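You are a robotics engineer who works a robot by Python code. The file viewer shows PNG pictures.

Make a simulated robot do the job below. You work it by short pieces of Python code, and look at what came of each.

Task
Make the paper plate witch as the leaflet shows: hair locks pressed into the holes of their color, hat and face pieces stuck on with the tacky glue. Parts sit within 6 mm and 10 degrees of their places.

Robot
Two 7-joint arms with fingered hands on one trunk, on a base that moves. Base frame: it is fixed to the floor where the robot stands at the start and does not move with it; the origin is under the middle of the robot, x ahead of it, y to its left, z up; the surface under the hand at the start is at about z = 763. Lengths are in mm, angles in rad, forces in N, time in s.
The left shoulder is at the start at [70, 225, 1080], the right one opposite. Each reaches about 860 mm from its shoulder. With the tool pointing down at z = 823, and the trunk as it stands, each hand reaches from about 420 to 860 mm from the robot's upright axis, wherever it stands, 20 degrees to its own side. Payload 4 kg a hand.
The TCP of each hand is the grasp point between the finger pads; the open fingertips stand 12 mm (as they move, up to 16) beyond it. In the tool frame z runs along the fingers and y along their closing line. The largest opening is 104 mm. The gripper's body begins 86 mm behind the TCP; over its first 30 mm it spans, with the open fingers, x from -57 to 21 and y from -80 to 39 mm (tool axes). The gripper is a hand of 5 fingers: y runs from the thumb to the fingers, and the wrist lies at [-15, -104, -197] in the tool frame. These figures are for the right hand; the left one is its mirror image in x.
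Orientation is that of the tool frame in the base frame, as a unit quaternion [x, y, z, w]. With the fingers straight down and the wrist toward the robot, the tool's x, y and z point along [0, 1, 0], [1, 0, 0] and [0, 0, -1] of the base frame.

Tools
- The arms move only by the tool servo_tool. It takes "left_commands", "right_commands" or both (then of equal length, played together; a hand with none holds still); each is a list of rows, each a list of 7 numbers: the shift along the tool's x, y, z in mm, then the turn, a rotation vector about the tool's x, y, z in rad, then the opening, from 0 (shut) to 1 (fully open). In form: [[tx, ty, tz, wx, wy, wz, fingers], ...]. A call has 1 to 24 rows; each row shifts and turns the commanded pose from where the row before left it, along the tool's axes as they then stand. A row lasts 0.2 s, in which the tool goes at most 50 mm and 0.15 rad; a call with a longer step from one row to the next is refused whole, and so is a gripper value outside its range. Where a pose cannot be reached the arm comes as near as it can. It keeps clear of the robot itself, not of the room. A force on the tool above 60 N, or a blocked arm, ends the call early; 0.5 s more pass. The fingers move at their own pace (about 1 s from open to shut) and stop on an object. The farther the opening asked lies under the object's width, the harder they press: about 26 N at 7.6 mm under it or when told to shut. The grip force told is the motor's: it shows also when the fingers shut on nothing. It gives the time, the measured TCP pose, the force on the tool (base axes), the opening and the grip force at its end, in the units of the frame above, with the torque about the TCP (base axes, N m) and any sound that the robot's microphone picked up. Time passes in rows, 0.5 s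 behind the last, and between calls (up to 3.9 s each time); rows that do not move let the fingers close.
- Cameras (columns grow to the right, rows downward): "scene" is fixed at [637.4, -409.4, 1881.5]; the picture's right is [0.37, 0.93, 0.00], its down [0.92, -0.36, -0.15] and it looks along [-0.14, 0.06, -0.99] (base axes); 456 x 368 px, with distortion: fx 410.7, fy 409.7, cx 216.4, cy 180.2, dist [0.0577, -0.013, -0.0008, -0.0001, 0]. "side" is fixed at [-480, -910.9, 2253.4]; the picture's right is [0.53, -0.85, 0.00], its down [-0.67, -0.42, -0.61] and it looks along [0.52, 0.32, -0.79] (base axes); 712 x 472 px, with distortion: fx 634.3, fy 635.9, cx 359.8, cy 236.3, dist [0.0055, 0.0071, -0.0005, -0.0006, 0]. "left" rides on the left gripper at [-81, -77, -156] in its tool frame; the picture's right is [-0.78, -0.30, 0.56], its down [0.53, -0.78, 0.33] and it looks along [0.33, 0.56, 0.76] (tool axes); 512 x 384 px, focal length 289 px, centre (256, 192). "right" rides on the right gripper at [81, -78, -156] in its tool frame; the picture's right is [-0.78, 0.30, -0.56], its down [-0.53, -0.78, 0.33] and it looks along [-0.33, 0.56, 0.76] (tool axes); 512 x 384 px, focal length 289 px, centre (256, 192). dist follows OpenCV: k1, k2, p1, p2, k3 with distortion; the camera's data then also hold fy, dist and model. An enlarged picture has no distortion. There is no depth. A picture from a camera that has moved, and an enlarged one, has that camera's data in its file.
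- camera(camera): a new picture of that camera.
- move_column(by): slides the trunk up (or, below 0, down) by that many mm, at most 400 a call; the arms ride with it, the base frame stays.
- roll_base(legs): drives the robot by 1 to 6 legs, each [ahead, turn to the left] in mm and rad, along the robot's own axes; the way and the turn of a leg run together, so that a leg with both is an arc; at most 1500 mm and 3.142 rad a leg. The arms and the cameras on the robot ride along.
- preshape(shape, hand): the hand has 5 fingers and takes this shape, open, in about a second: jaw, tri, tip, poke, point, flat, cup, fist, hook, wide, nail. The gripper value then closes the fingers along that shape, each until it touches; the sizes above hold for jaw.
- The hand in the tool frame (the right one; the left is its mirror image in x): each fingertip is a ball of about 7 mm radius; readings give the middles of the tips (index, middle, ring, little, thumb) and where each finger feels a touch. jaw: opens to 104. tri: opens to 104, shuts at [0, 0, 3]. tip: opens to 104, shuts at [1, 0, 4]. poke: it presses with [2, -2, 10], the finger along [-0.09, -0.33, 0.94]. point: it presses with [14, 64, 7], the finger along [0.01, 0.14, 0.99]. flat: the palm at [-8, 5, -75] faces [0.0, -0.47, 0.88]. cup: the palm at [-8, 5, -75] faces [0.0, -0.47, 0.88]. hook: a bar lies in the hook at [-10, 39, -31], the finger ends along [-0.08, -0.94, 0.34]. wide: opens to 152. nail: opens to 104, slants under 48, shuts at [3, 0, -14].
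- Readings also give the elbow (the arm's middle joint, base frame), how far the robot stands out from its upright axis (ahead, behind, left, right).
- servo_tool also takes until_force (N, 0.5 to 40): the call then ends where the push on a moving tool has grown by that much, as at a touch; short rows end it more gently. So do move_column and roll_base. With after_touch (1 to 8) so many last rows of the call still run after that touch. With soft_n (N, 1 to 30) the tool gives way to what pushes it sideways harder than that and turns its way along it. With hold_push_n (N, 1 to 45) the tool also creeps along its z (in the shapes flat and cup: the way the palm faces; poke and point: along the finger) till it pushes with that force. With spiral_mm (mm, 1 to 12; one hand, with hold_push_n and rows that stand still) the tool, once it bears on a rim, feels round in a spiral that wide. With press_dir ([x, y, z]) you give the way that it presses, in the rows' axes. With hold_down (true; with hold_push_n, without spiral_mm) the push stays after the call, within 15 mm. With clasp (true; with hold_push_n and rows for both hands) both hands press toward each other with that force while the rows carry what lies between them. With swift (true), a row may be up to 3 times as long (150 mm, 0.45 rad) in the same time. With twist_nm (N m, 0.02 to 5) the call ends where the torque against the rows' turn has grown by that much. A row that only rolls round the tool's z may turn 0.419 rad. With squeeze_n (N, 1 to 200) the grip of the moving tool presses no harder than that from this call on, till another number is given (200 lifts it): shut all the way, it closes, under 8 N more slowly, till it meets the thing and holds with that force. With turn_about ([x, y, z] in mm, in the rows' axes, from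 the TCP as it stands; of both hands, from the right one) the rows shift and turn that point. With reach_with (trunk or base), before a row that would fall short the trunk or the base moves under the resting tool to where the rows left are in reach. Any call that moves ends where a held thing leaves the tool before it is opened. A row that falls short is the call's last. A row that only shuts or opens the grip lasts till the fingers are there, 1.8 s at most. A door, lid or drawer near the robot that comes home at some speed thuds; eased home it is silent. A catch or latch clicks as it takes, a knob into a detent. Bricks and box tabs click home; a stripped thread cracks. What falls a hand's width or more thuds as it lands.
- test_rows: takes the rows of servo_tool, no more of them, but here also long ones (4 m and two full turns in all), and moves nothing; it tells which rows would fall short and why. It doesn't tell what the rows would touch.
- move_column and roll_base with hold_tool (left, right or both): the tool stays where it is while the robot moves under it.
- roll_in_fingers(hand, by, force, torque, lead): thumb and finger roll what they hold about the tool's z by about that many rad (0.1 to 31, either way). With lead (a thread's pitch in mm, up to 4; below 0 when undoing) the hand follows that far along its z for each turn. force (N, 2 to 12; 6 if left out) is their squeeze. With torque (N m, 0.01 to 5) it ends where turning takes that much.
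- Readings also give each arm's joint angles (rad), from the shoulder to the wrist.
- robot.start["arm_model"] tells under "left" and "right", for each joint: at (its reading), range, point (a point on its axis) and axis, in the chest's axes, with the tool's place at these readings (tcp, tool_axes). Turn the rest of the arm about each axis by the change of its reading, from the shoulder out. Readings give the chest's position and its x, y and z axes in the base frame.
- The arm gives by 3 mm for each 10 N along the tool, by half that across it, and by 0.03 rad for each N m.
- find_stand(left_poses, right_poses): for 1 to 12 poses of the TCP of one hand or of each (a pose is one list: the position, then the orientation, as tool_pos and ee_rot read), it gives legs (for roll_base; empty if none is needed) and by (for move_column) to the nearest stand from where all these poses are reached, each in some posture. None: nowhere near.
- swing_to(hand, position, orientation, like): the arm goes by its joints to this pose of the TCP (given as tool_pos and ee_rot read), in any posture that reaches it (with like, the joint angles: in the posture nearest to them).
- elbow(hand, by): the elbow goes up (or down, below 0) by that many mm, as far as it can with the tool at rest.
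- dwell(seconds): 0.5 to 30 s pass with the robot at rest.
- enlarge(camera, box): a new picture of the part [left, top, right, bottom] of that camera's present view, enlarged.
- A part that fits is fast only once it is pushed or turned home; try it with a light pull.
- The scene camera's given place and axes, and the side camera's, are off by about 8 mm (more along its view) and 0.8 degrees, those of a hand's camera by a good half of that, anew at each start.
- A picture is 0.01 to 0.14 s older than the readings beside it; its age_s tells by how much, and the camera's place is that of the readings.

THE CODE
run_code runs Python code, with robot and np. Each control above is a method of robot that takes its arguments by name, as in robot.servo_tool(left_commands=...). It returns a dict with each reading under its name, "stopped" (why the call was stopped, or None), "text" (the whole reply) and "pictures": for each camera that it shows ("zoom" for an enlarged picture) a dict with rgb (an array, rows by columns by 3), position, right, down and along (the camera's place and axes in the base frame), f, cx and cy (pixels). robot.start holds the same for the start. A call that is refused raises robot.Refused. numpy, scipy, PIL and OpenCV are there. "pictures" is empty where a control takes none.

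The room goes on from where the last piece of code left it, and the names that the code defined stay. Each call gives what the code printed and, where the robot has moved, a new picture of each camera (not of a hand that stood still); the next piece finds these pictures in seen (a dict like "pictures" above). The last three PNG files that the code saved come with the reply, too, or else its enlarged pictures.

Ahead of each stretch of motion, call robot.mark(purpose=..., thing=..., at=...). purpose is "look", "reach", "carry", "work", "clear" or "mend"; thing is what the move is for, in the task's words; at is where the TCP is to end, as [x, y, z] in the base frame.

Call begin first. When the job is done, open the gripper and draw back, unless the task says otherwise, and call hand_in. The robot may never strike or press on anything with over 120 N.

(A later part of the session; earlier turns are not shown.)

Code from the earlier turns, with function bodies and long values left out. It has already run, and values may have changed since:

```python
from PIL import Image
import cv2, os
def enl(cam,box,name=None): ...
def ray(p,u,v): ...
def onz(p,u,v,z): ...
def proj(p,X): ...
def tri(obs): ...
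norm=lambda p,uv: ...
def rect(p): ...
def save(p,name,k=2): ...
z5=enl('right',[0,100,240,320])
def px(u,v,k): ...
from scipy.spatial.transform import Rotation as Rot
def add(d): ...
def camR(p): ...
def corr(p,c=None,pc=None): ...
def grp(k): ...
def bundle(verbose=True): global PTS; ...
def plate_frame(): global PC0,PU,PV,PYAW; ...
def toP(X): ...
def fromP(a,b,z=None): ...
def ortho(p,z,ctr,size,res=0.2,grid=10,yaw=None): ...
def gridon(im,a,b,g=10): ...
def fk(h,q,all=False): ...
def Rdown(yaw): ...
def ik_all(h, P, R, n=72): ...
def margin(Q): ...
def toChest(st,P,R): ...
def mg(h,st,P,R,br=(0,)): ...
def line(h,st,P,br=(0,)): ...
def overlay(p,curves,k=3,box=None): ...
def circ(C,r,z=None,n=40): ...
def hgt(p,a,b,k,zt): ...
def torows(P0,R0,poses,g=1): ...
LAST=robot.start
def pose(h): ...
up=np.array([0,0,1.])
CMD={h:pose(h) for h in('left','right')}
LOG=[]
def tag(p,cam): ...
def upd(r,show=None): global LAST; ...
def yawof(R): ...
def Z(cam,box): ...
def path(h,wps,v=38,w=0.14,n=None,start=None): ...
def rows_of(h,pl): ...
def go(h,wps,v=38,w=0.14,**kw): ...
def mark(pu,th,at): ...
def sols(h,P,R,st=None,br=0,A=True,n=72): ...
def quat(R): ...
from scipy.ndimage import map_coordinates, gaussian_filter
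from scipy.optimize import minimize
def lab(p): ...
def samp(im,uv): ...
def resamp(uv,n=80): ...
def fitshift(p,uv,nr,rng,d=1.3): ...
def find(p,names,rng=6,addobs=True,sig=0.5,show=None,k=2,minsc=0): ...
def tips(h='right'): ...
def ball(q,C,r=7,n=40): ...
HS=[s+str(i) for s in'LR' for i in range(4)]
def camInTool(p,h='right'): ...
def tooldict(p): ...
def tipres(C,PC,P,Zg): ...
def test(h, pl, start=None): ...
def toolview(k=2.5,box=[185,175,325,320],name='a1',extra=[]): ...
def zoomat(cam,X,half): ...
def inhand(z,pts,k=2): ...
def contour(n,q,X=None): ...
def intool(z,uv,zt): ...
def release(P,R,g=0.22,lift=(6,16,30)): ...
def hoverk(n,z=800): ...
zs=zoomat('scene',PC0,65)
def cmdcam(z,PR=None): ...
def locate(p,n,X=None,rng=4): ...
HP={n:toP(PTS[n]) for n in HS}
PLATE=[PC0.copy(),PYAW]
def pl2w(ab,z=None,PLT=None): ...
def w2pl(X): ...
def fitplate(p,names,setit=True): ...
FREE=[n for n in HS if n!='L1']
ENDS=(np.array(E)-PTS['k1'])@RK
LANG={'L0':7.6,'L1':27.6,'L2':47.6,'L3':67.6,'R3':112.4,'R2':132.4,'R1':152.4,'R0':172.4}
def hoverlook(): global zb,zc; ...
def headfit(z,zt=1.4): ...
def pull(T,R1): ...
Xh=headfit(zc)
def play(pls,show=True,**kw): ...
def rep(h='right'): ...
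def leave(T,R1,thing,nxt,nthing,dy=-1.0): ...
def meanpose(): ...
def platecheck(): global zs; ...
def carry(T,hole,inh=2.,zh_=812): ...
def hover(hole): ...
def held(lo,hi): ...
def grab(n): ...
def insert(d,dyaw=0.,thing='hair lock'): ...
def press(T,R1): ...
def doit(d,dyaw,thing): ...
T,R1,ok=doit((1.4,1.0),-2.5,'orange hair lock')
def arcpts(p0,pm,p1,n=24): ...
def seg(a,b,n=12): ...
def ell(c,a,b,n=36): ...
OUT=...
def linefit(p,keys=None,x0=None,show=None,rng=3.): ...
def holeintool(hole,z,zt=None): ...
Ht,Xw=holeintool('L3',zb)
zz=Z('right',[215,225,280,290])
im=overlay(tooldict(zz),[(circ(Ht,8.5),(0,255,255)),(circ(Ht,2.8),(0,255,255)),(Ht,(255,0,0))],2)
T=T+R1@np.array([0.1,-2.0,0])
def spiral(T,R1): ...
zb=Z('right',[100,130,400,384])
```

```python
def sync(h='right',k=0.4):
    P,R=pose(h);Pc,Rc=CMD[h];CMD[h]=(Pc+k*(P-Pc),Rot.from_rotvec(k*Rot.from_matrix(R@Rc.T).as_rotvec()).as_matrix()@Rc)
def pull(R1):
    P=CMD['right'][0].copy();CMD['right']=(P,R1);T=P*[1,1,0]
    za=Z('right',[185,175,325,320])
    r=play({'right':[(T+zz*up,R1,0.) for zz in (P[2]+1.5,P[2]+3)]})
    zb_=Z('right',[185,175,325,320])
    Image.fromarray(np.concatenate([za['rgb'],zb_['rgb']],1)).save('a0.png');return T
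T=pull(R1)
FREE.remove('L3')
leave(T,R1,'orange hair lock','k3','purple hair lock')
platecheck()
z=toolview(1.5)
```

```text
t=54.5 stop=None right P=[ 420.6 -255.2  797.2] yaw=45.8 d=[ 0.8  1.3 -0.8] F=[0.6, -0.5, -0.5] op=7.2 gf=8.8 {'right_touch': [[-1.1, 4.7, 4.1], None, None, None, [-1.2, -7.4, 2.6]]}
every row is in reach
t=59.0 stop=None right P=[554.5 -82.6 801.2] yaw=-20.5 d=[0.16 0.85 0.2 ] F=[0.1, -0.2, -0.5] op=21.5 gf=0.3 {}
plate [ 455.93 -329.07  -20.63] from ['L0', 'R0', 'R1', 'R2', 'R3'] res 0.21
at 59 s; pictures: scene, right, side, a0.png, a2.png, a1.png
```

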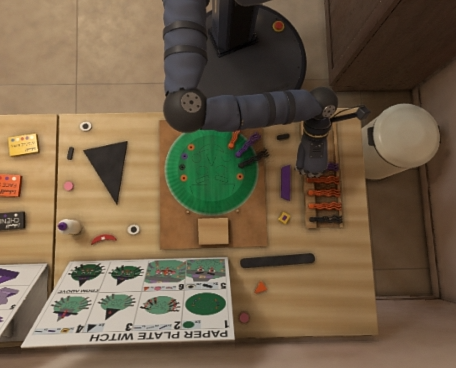

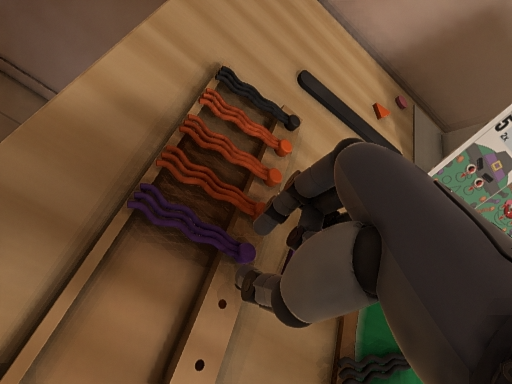

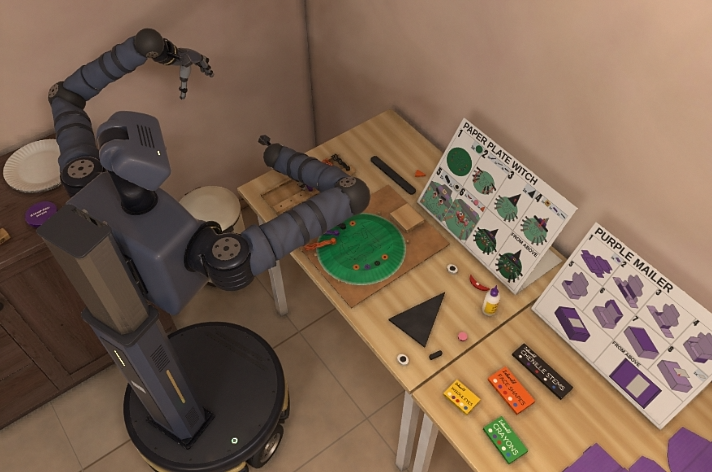

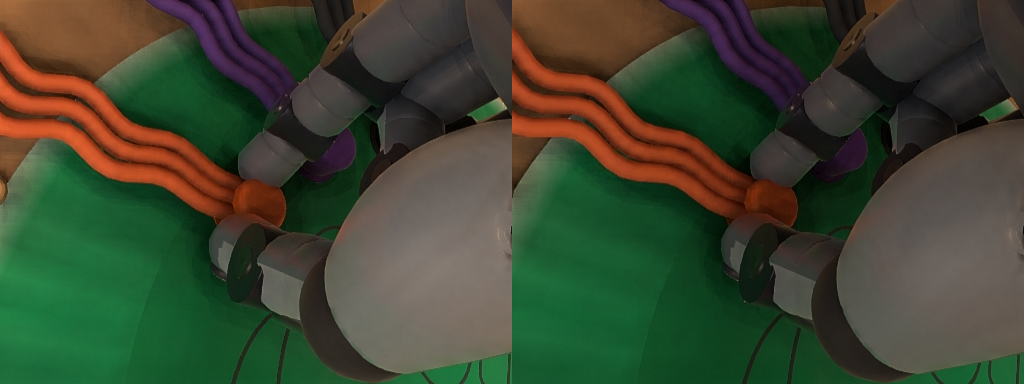

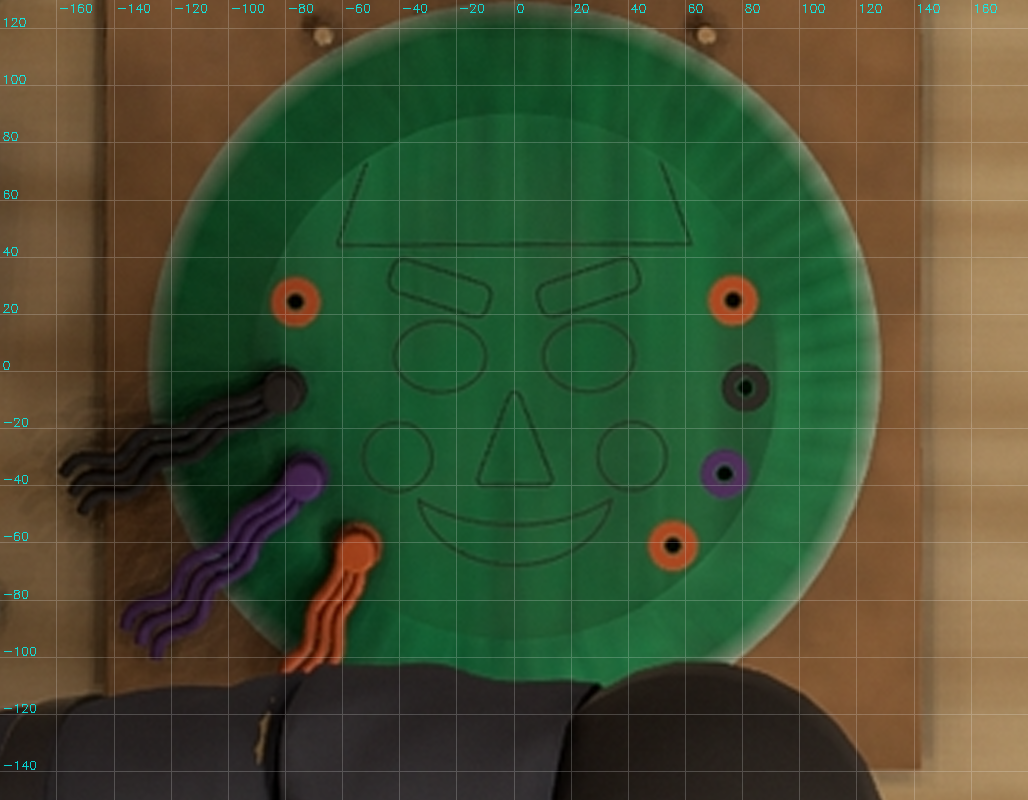

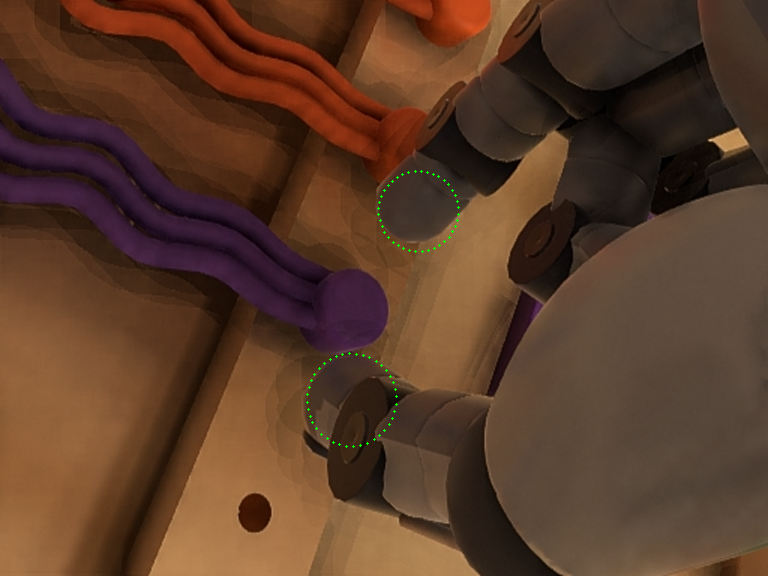

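```python
HEADT=np.array([-0.3,-2.3,0]);HOFF=np.array([-0.8,-1.4,0])
def hover(hole):
    global Xh,DSH
    zb_=Z('right',[100,130,400,384]);globals()['zb']=zb_
    q=corr(tooldict(zb_));im=cv2.resize(zb_['rgb'],None,fx=2,fy=2,interpolation=cv2.INTER_CUBIC)
    for a in range(-20,21,5):
        X=np.array([.6,-.9,1.7])+Rot.from_euler('z',-a,degrees=True).apply(ENDS[1]);u,v=(proj(q,X)+.5)*2-.5
        cv2.circle(im,(int(u),int(v)),2,(0,255,255),-1);cv2.putText(im,str(a),(int(u)-35,int(v)+4),0,0.45,(0,255,255),1)
    zc_=Z('right',[185,175,325,320]);Xh=headfit(zc_);P,R=meanpose()
    x=linefit(cmdcam(zb_,(P,R)),x0=[*(PLATE[0]+HOFF)[:2],PLATE[1]]);PL=(np.array([x[0],x[1],783.4]),x[2]);q=corr(cmdcam(zb_,(P,R)))
    for n in HS:
        for u,v in (proj(q,circ(pl2w(HP[n],None,PL),8.5))+.5)*2-.5: cv2.circle(im,(int(round(u)),int(round(v))),1,(255,255,0),-1)
    Image.fromarray(im).save('a0.png')
    Xw=pl2w(HP[hole],None,PL);Xd,sc=locate(cmdcam(zc_,(P,R)),hole,Xw,1.5)
    d1=R.T@(Xw-CMD['right'][0])-Xh;d2=R.T@(Xd-CMD['right'][0])-Xh;print('offset to scene',x[:2]-PLATE[0][:2],'shift by lines',d1[:2],'by ring',d2[:2],sc);DSH=d1[:2]
sync()
T=grab('k3')
mark('carry','purple hair lock',pl2w(HP['R2'],795))
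r=carry(T,'R2',inh=0);sync(k=.3);hover('R2');print(LAST['right_joint angles'],LAST['right_elbow'])
```

```text
k3 seen off by [-0.18 -0.12  0.  ] 5.408879280090332
t=61.1 stop=None right P=[556.5 -84.7 790.5] yaw=-20.9 d=[ 1.67 -0.75  1.5 ] F=[1.9, 0.5, -0.1] op=6.1 gf=9.3 {'right_touch': [[0.8, 5.5, 5.3], None, None, None, [0.8, -8.2, 4.3]]}
[1.6, 8.8, 4.9] [-0.4, -13.6, 3.3]
every row is in reach
t=66.0 stop=None right P=[ 397.5 -385.6  810.3] yaw=111.7 d=[ 1.36 -0.67 -1.7 ] F=[-0.2, -0.1, 0.3] op=7.0 gf=8.6 {'right_touch': [[1.1, 4.1, 5.3], None, None, None, [0.2, -9.1, 3.8]]}
head [-0.21 -3.64  1.4 ] 5.888850212097168
linefit [ 455.95 -331.81  -20.56] score 11.9
offset to scene [ 0.02 -2.74] shift by lines [-0.07  0.  ] by ring [ 0.24 -0.28] 3.734684705734253
[1.702, 1.365, -1.948, 1.66, 2.231, -1.422, -1.794] [156.0, -546.6, 1084.2]
at 66 s; pictures: scene, right, side, a2.png, a0.png
```

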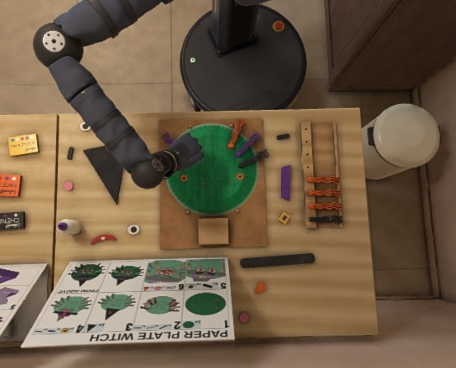

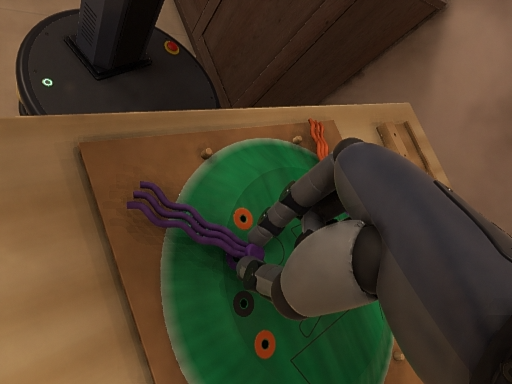

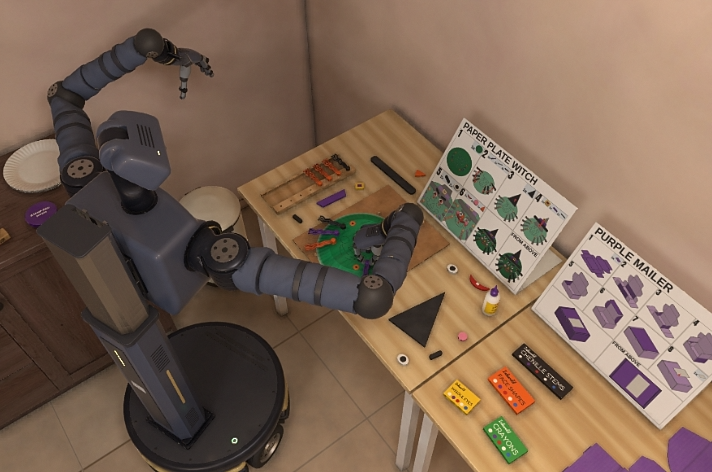

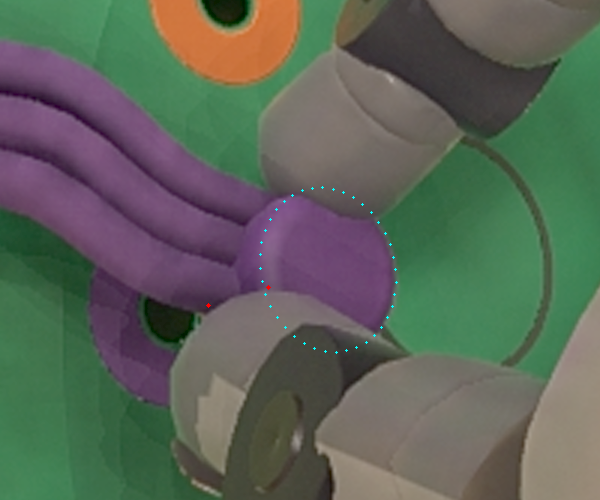

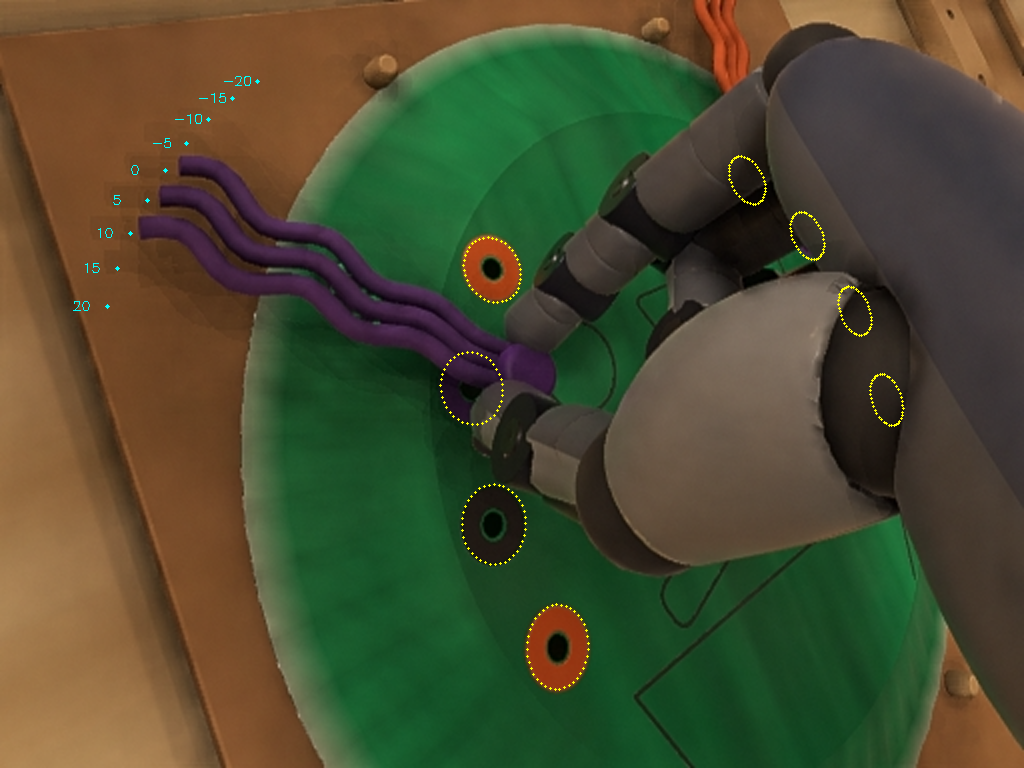

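```python
def push(d,dyaw,thing):
    P,R=CMD['right'];T=P+R@np.array([d[0],d[1],0]);R1=Rdown(yawof(R)+dyaw);T[2]=0
    mark('work',thing,T+794*up)
    play({'right':[(T+z*up,R1,0.) for z in (809,807)]},show=False)
    r=spiral(T,R1);return R1,bool(r.get('heard')) and pose('right')[0][2]<797.5
R1,ok=push(DSH,0,'purple hair lock')
if ok: T=pull(R1)
else: hover('R2')
```

```text
t=84.6 stop=stopped in row 3 (right hand): it sank and bears again, or is held from two sides; the commanded pose is now the measured one right P=[ 396.4 -389.8  794.1] yaw=111.7 d=[0. 0. 0.] F=[-0.7, -0.2, 1.5] op=8.4 gf=9.0 {'right_touch': [[0.3, 4.0, 3.8], None, None, None, [-0.4, -8.2, 3.7]], 'the right tool went since the first touch': [-0.9, -5.8, -9.8], 'heard': 'snap'}
[('left_mean force', [0.04, -0.04, 0.04]), ('right_mean force', [-0.32, -0.23, 4.46]), ("right joints allow a turn about the tool's z of", [4.014, -1.745]), ('the right tool went since the first touch', [-0.9, -5.8, -9.8]), ('heard', 'snap'), ('stopped in row 3 (right hand)', 'it sank and bears again, or is held from two sides; the commanded pose is now the measured one')]
t=85.4 stop=None right P=[ 397.9 -389.7  797.4] yaw=111.6 d=[1.5 0.1 0.3] F=[-0.3, -0.1, -0.1] op=8.3 gf=9.5 {'right_touch': [[-0.2, 5.4, 4.2], None, None, None, [0.0, -8.2, 2.8]]}
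at 85 s; pictures: scene, right, side, a0.png
```

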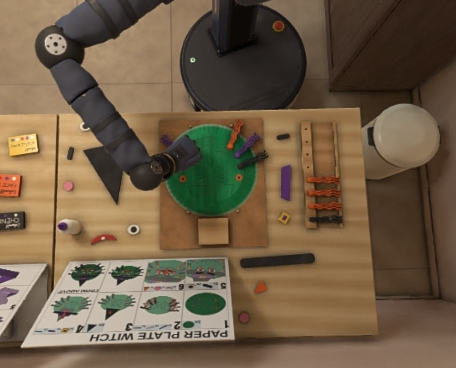

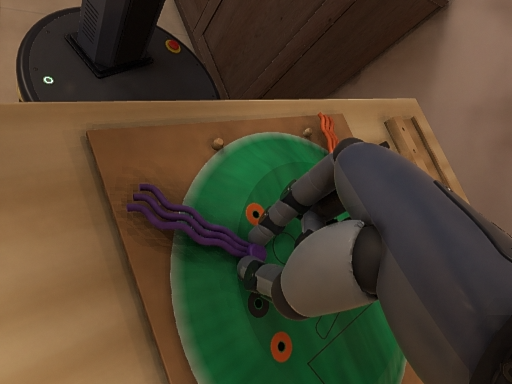

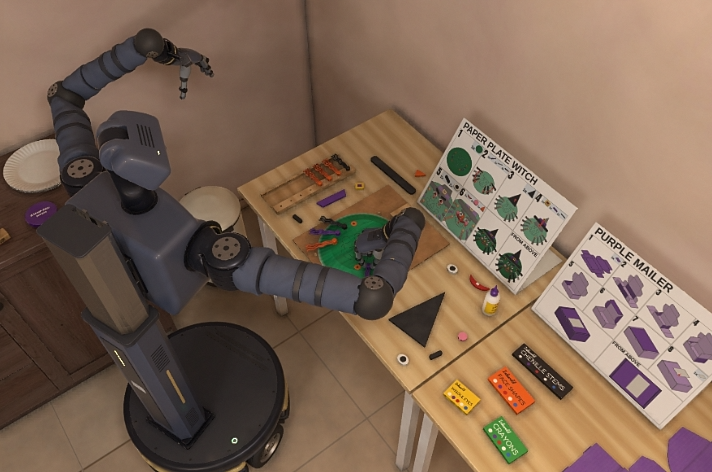

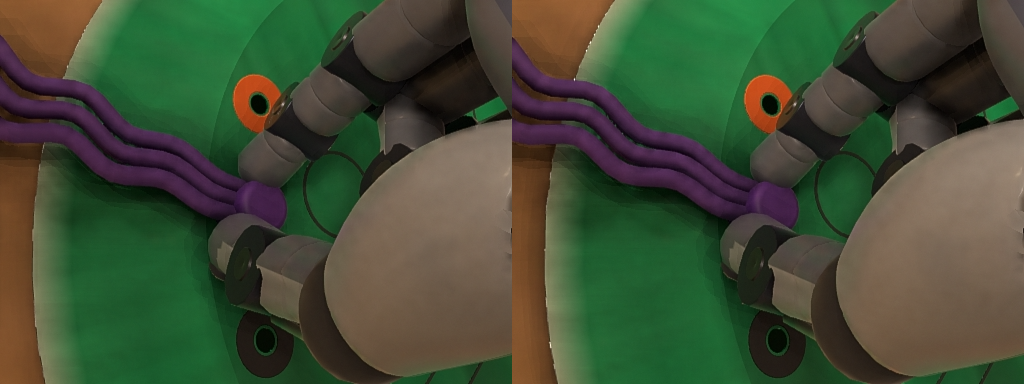

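```python
FREE.remove('R2')
leave(T,R1,'purple hair lock','k4','orange hair lock',dy=0)
platecheck();sync()
z=toolview(1.5)
```

```text
every row is in reach
t=91.5 stop=None right P=[590.6 -96.3 802.3] yaw=-21.3 d=[ 2.72 -0.11  1.3 ] F=[0.4, 0.6, -0.6] op=20.8 gf=0.0 {}
plate [ 456.76 -332.28  -20.97] from ['L0', 'R0', 'R1', 'R3'] res 0.11
at 92 s; pictures: scene, right, side, a2.png, a1.png
```

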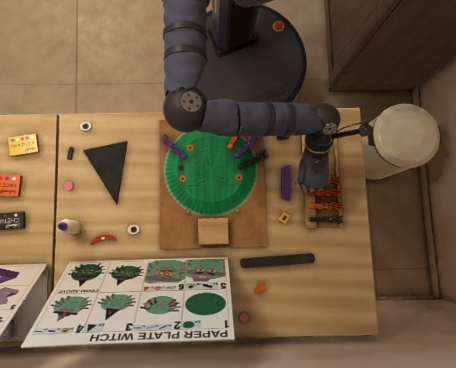

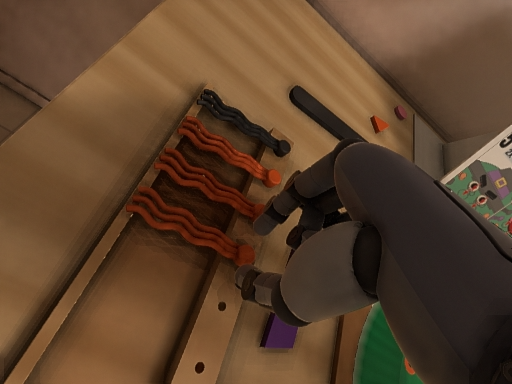

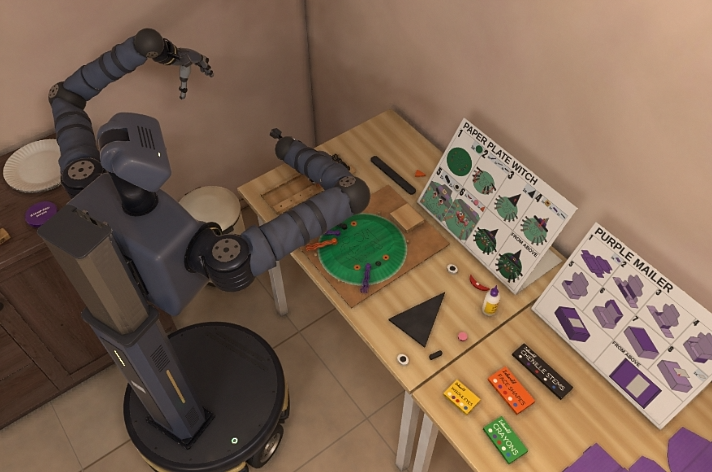

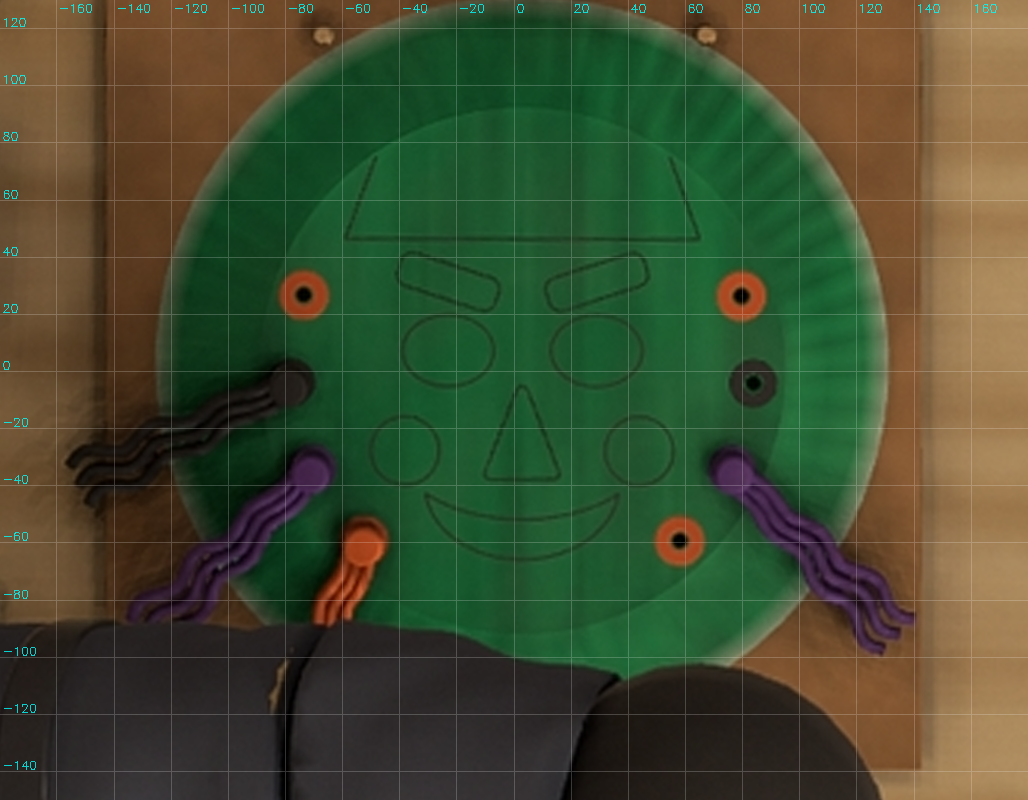

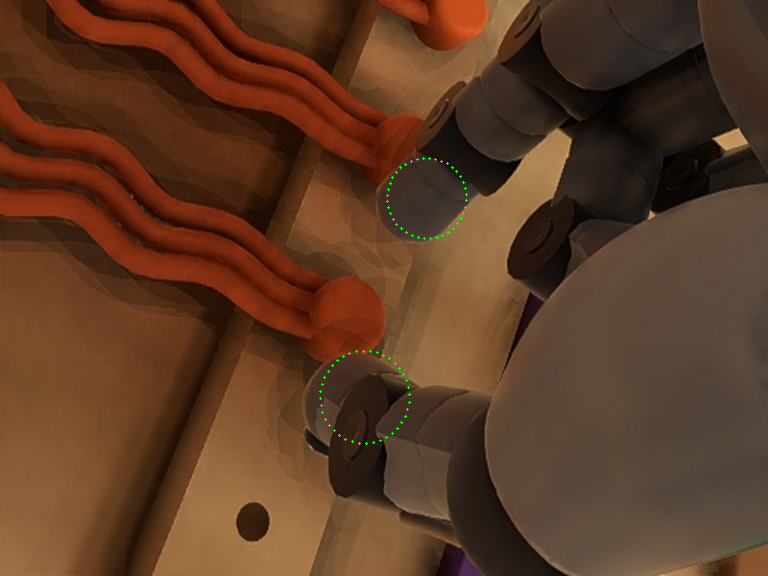

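```python
sync()
def carry(T,hole,inh=0.,zh_=807.5):
    yaw=PLATE[1]+LANG[hole]+inh;y0=yawof(CMD['right'][1]);R1=Rdown(yaw);R0=CMD['right'][1]
    X=pl2w(HP[hole],0)+HOFF-R1@HEADT;X[2]=0
    mid=(T+X)/2;mid[2]=848
    pl=[(T+dz*up,R0,0.) for dz in (4,11,22)]
    pl+=path('right',[(T+[0,0,40]+(X-T)*[.1,.1,0],Rdown(y0+(yaw-y0)*.1),0),(mid,Rdown((y0+yaw)/2),0),(X+834*up,R1,0)],v=36,start=(T+22*up,R0))
    pl+=[(X+z*up,R1,0.) for z in (822,813,zh_+1.5,zh_)]
    t=test('right',pl);print(t);assert t.startswith('every row')
    return play({'right':pl})
HEADT=np.array([-0.3,-2.8,0]);HOFF=np.array([-0.5,-2.0,0])
T=grab('k4')
mark('carry','orange hair lock',pl2w(HP['R3'],795))
r=carry(T,'R3',inh=-1);sync(k=.3);hover('R3')
```

```text
k4 seen off by [ 0.53 -0.5   0.  ] 4.742883205413818
t=93.7 stop=None right P=[588.7 -97.2 790.8] yaw=-20.6 d=[-0.03 -0.32  1.8 ] F=[-0.2, 0.2, 0.3] op=7.1 gf=9.3 {'right_touch': [[0.8, 5.7, 4.6], None, None, None, [-0.6, -7.3, 3.6]]}
[0.9, 10.2, 4.5] [0.4, -11.9, 3.5]
every row is in reach
t=98.2 stop=None right P=[ 381.6 -363.2  807.2] yaw=90.3 d=[ 0.63 -1.46 -0.3 ] F=[-0.4, -0.6, -0.5] op=5.4 gf=9.4 {'right_touch': [[1.2, 4.5, 5.2], None, None, None, [0.0, -8.3, 5.8]]}
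head [ 1.39 -3.11  1.4 ] 5.735191822052002
linefit [ 456.32 -335.74  -21.02] score 10.4
offset to scene [-0.45 -3.46] shift by lines [-1.58 -0.67] by ring [-1.51 -1.35] 4.518250942230225
at 98 s; pictures: scene, right, side, a2.png, a0.png
```

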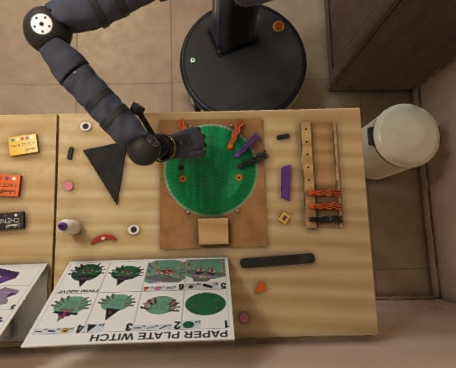

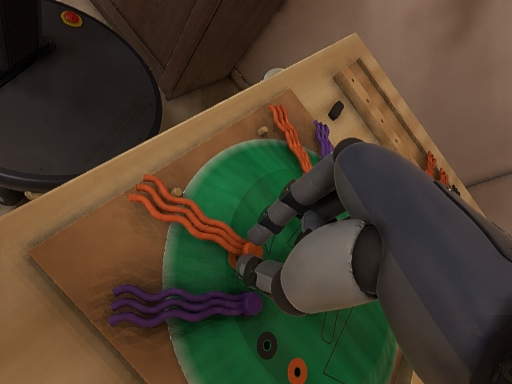

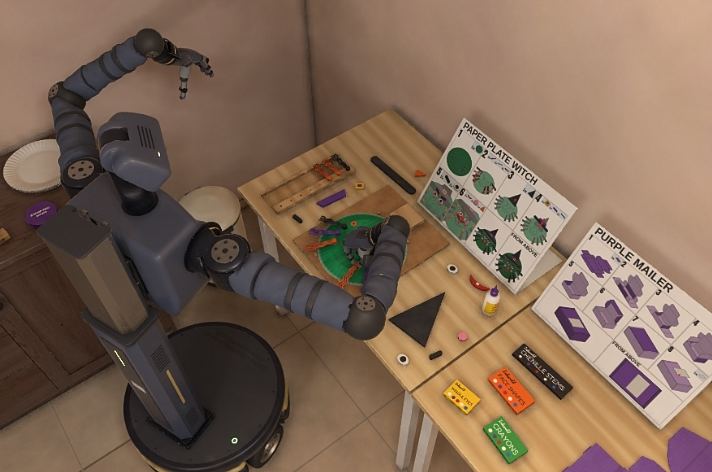

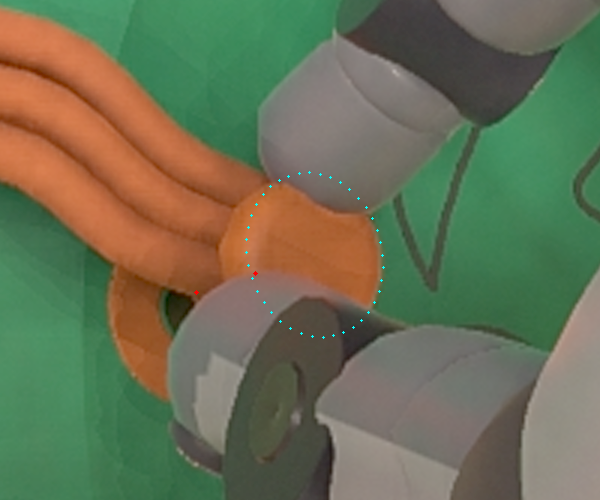

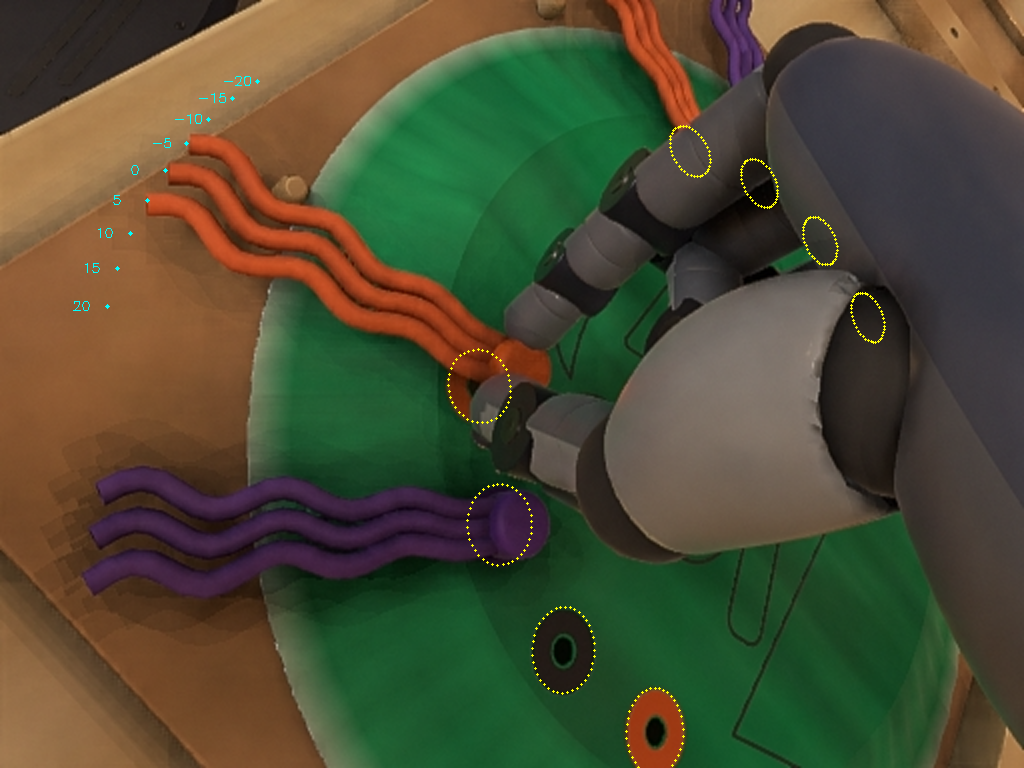

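```python
def insert(d,dyaw=0.,thing='hair lock',z0=None,pu='work'):
    P,R=CMD['right'];R1=Rdown(yawof(R)+dyaw);T=P+R@(np.array([d[0],d[1],0])+Xh*[1,1,0])-R1@(Xh*[1,1,0]);T[2]=0;z0=z0 or P[2]
    mark(pu,thing,T+794*up)
    r=play({'right':[(T+z*up,R1,0.) for z in (z0,z0-.5,805,803,801,799,797.5)]},until_force=2.5)
    return T,R1,r
def press(T,R1):
    return play({'right':[(T+z*up,R1,0.) for z in (795.5,793.5,792,790.5,789,787.5,786)]},until_force=8.0)
def doit(d,dyaw,thing,hole,**k):
    T,R1,r=insert(d,dyaw,thing,**k)
    if not r['stopped'] or pose('right')[0][2]<798.5:
        r2=press(T,R1)
        if r2.get('heard') or r.get('heard'): return pull(R1),R1,True
    hover(hole);return T,R1,False
T,R1,ok=doit((-0.9,-1.5),3,'orange hair lock','R3')
```

```text
t=99.6 stop=stopped in row 5 (ri right P=[ 382.9 -363.7  807.3] yaw=93.3 d=[ 1.   -0.09  0.  ] F=[-0.2, -0.9, 1.6] op=5.4 gf=9.4 {'right_touch': [[0.9, 5.1, 5.2], None, None, None, [0.9, -8.2, 5.5]]}
head [ 1.43 -3.19  1.4 ] 5.672434329986572
linefit [ 456.99 -335.17  -20.93] score 10.1
offset to scene [ 0.23 -2.89] shift by lines [-1.45  1.3 ] by ring [-1.15  1.18] 4.54672384262085
at 100 s; pictures: scene, right, side, a2.png, a0.png
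```

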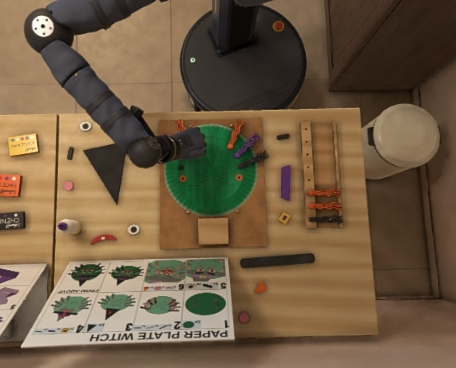

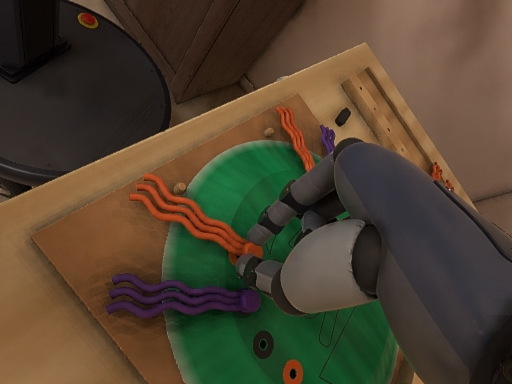

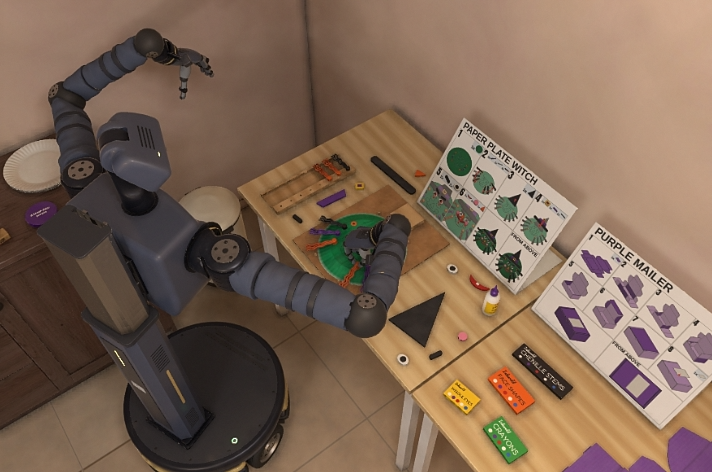

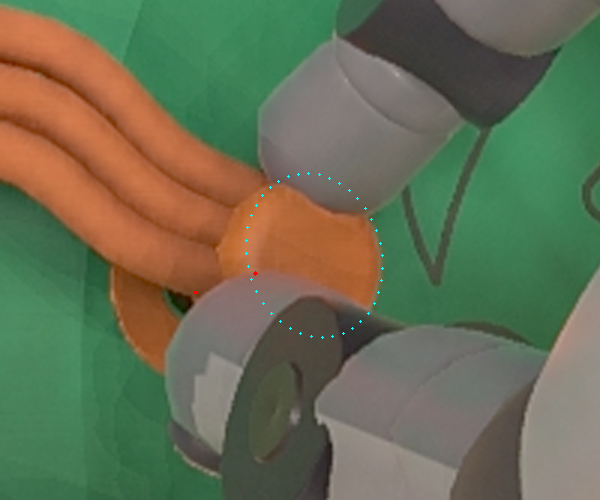

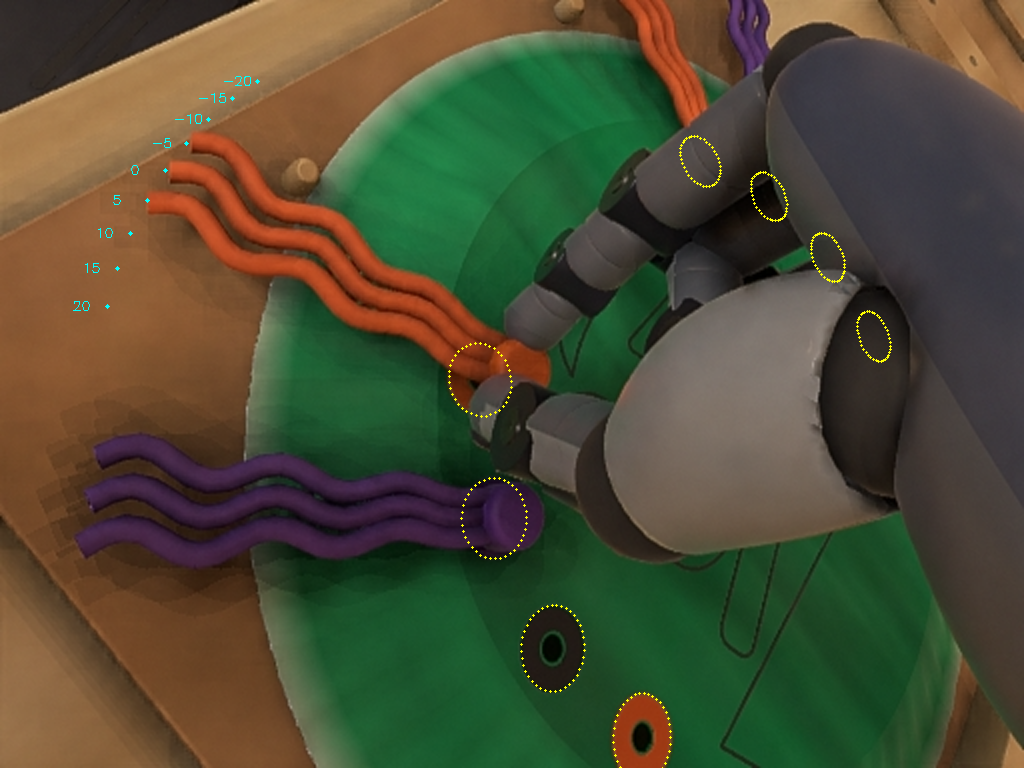

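```python
def bright(z,name,k=2,g=.55): im=cv2.resize(z['rgb'],None,fx=k,fy=k,interpolation=cv2.INTER_CUBIC);Image.fromarray((255*(im/255.)**g).astype(np.uint8)).save(name+'.png')
zz=Z('right',[215,225,280,290]);bright(zz,'a0')
zs=zoomat('side',pose('right')[0]-15*up,16);bright(zs,'a1',1.5,.7)
print(LAST['right_fingertips'])
```

```text
[[2.1, 9.5, 3.2], [-7.7, -2.7, -58.0], [-24.6, -4.1, -64.5], [-37.4, -4.8, -70.4], [0.7, -12.2, 3.3]]
at 100 s; pictures: a0.png, a1.png
```

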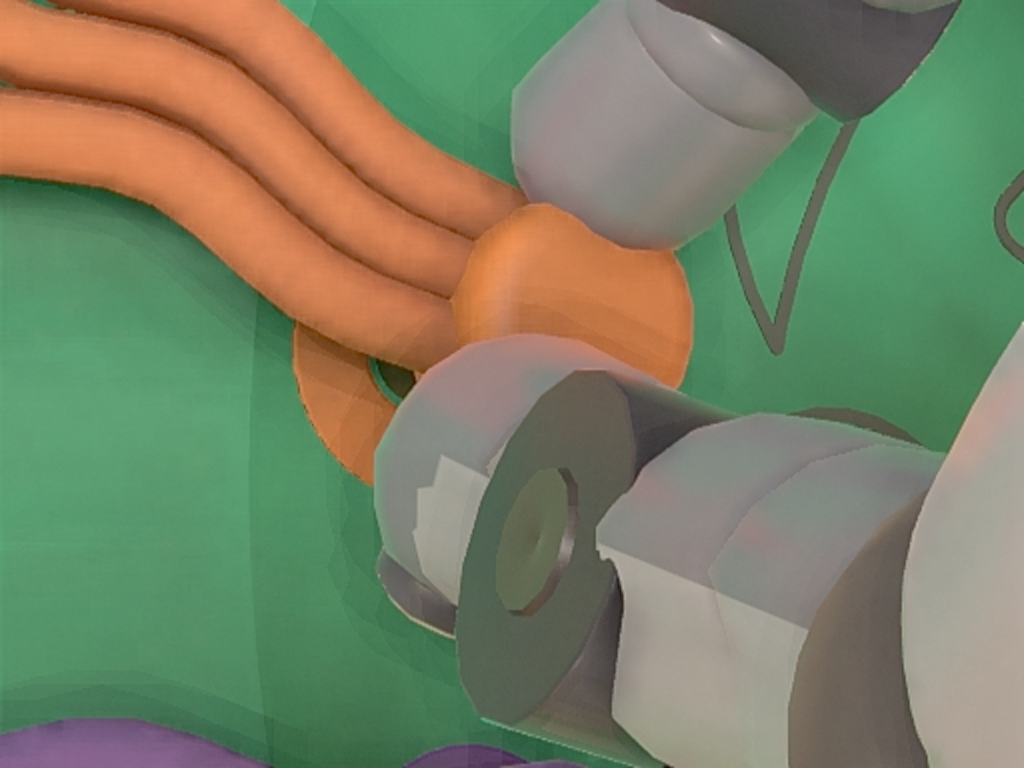

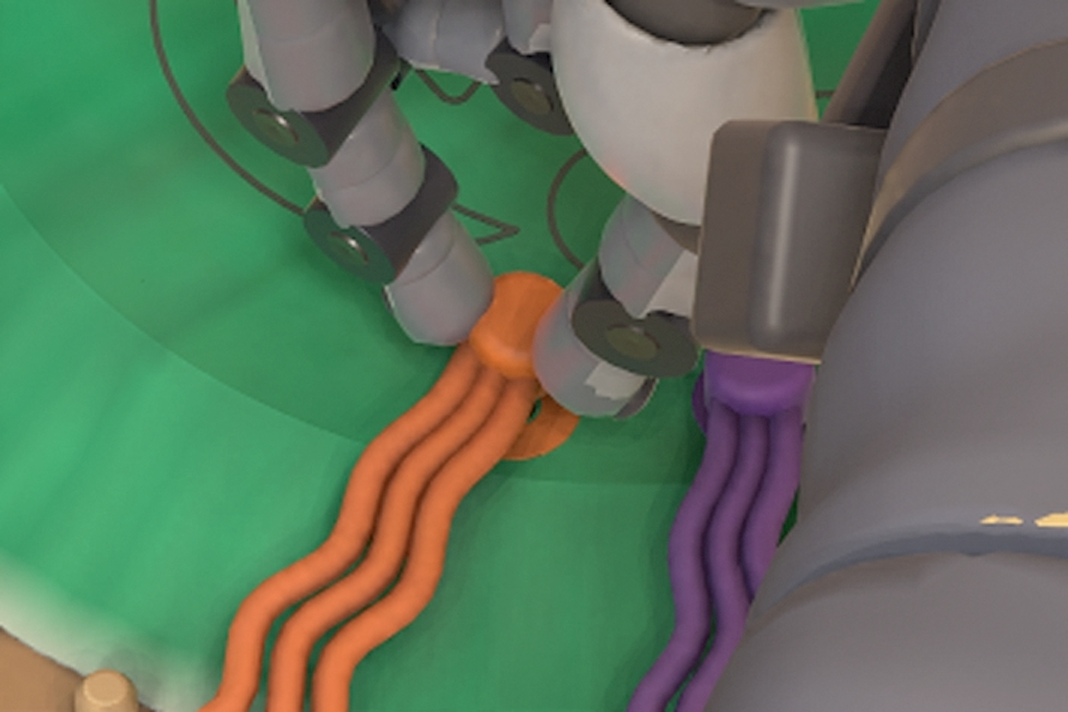

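```python
d=intool(zz,px(419,355,2),23.9)-intool(zz,px(445,374,2),23.9);print(d)
T,R1,ok=doit(d[:2]*[.95,.9],0,'orange hair lock','R3',z0=809,pu='mend')
if not ok: zz=Z('right',[215,225,280,290]);bright(zz,'a1')
```

```text
[2.07 0.21 0.  ]
t=100.7 stop=stopped in row 3 (right hand): the held thing left the tool; the commanded pose is now the measured one right P=[ 380.7 -364.9  807.5] yaw=93.3 d=[0. 0. 0.] F=[0.1, -1.3, 1.2] op=0.0 gf=6.8 {}
head [-1.99  3.51  1.4 ] 5.522982597351074
linefit [ 456.92 -334.73  -21.56] score 9.3
offset to scene [ 0.16 -2.45] shift by lines [ 1.02 -2.98] by ring [ 2.6  -2.86] 4.295046329498291
at 101 s; pictures: scene, right, side, a2.png, a0.png, a1.png
```

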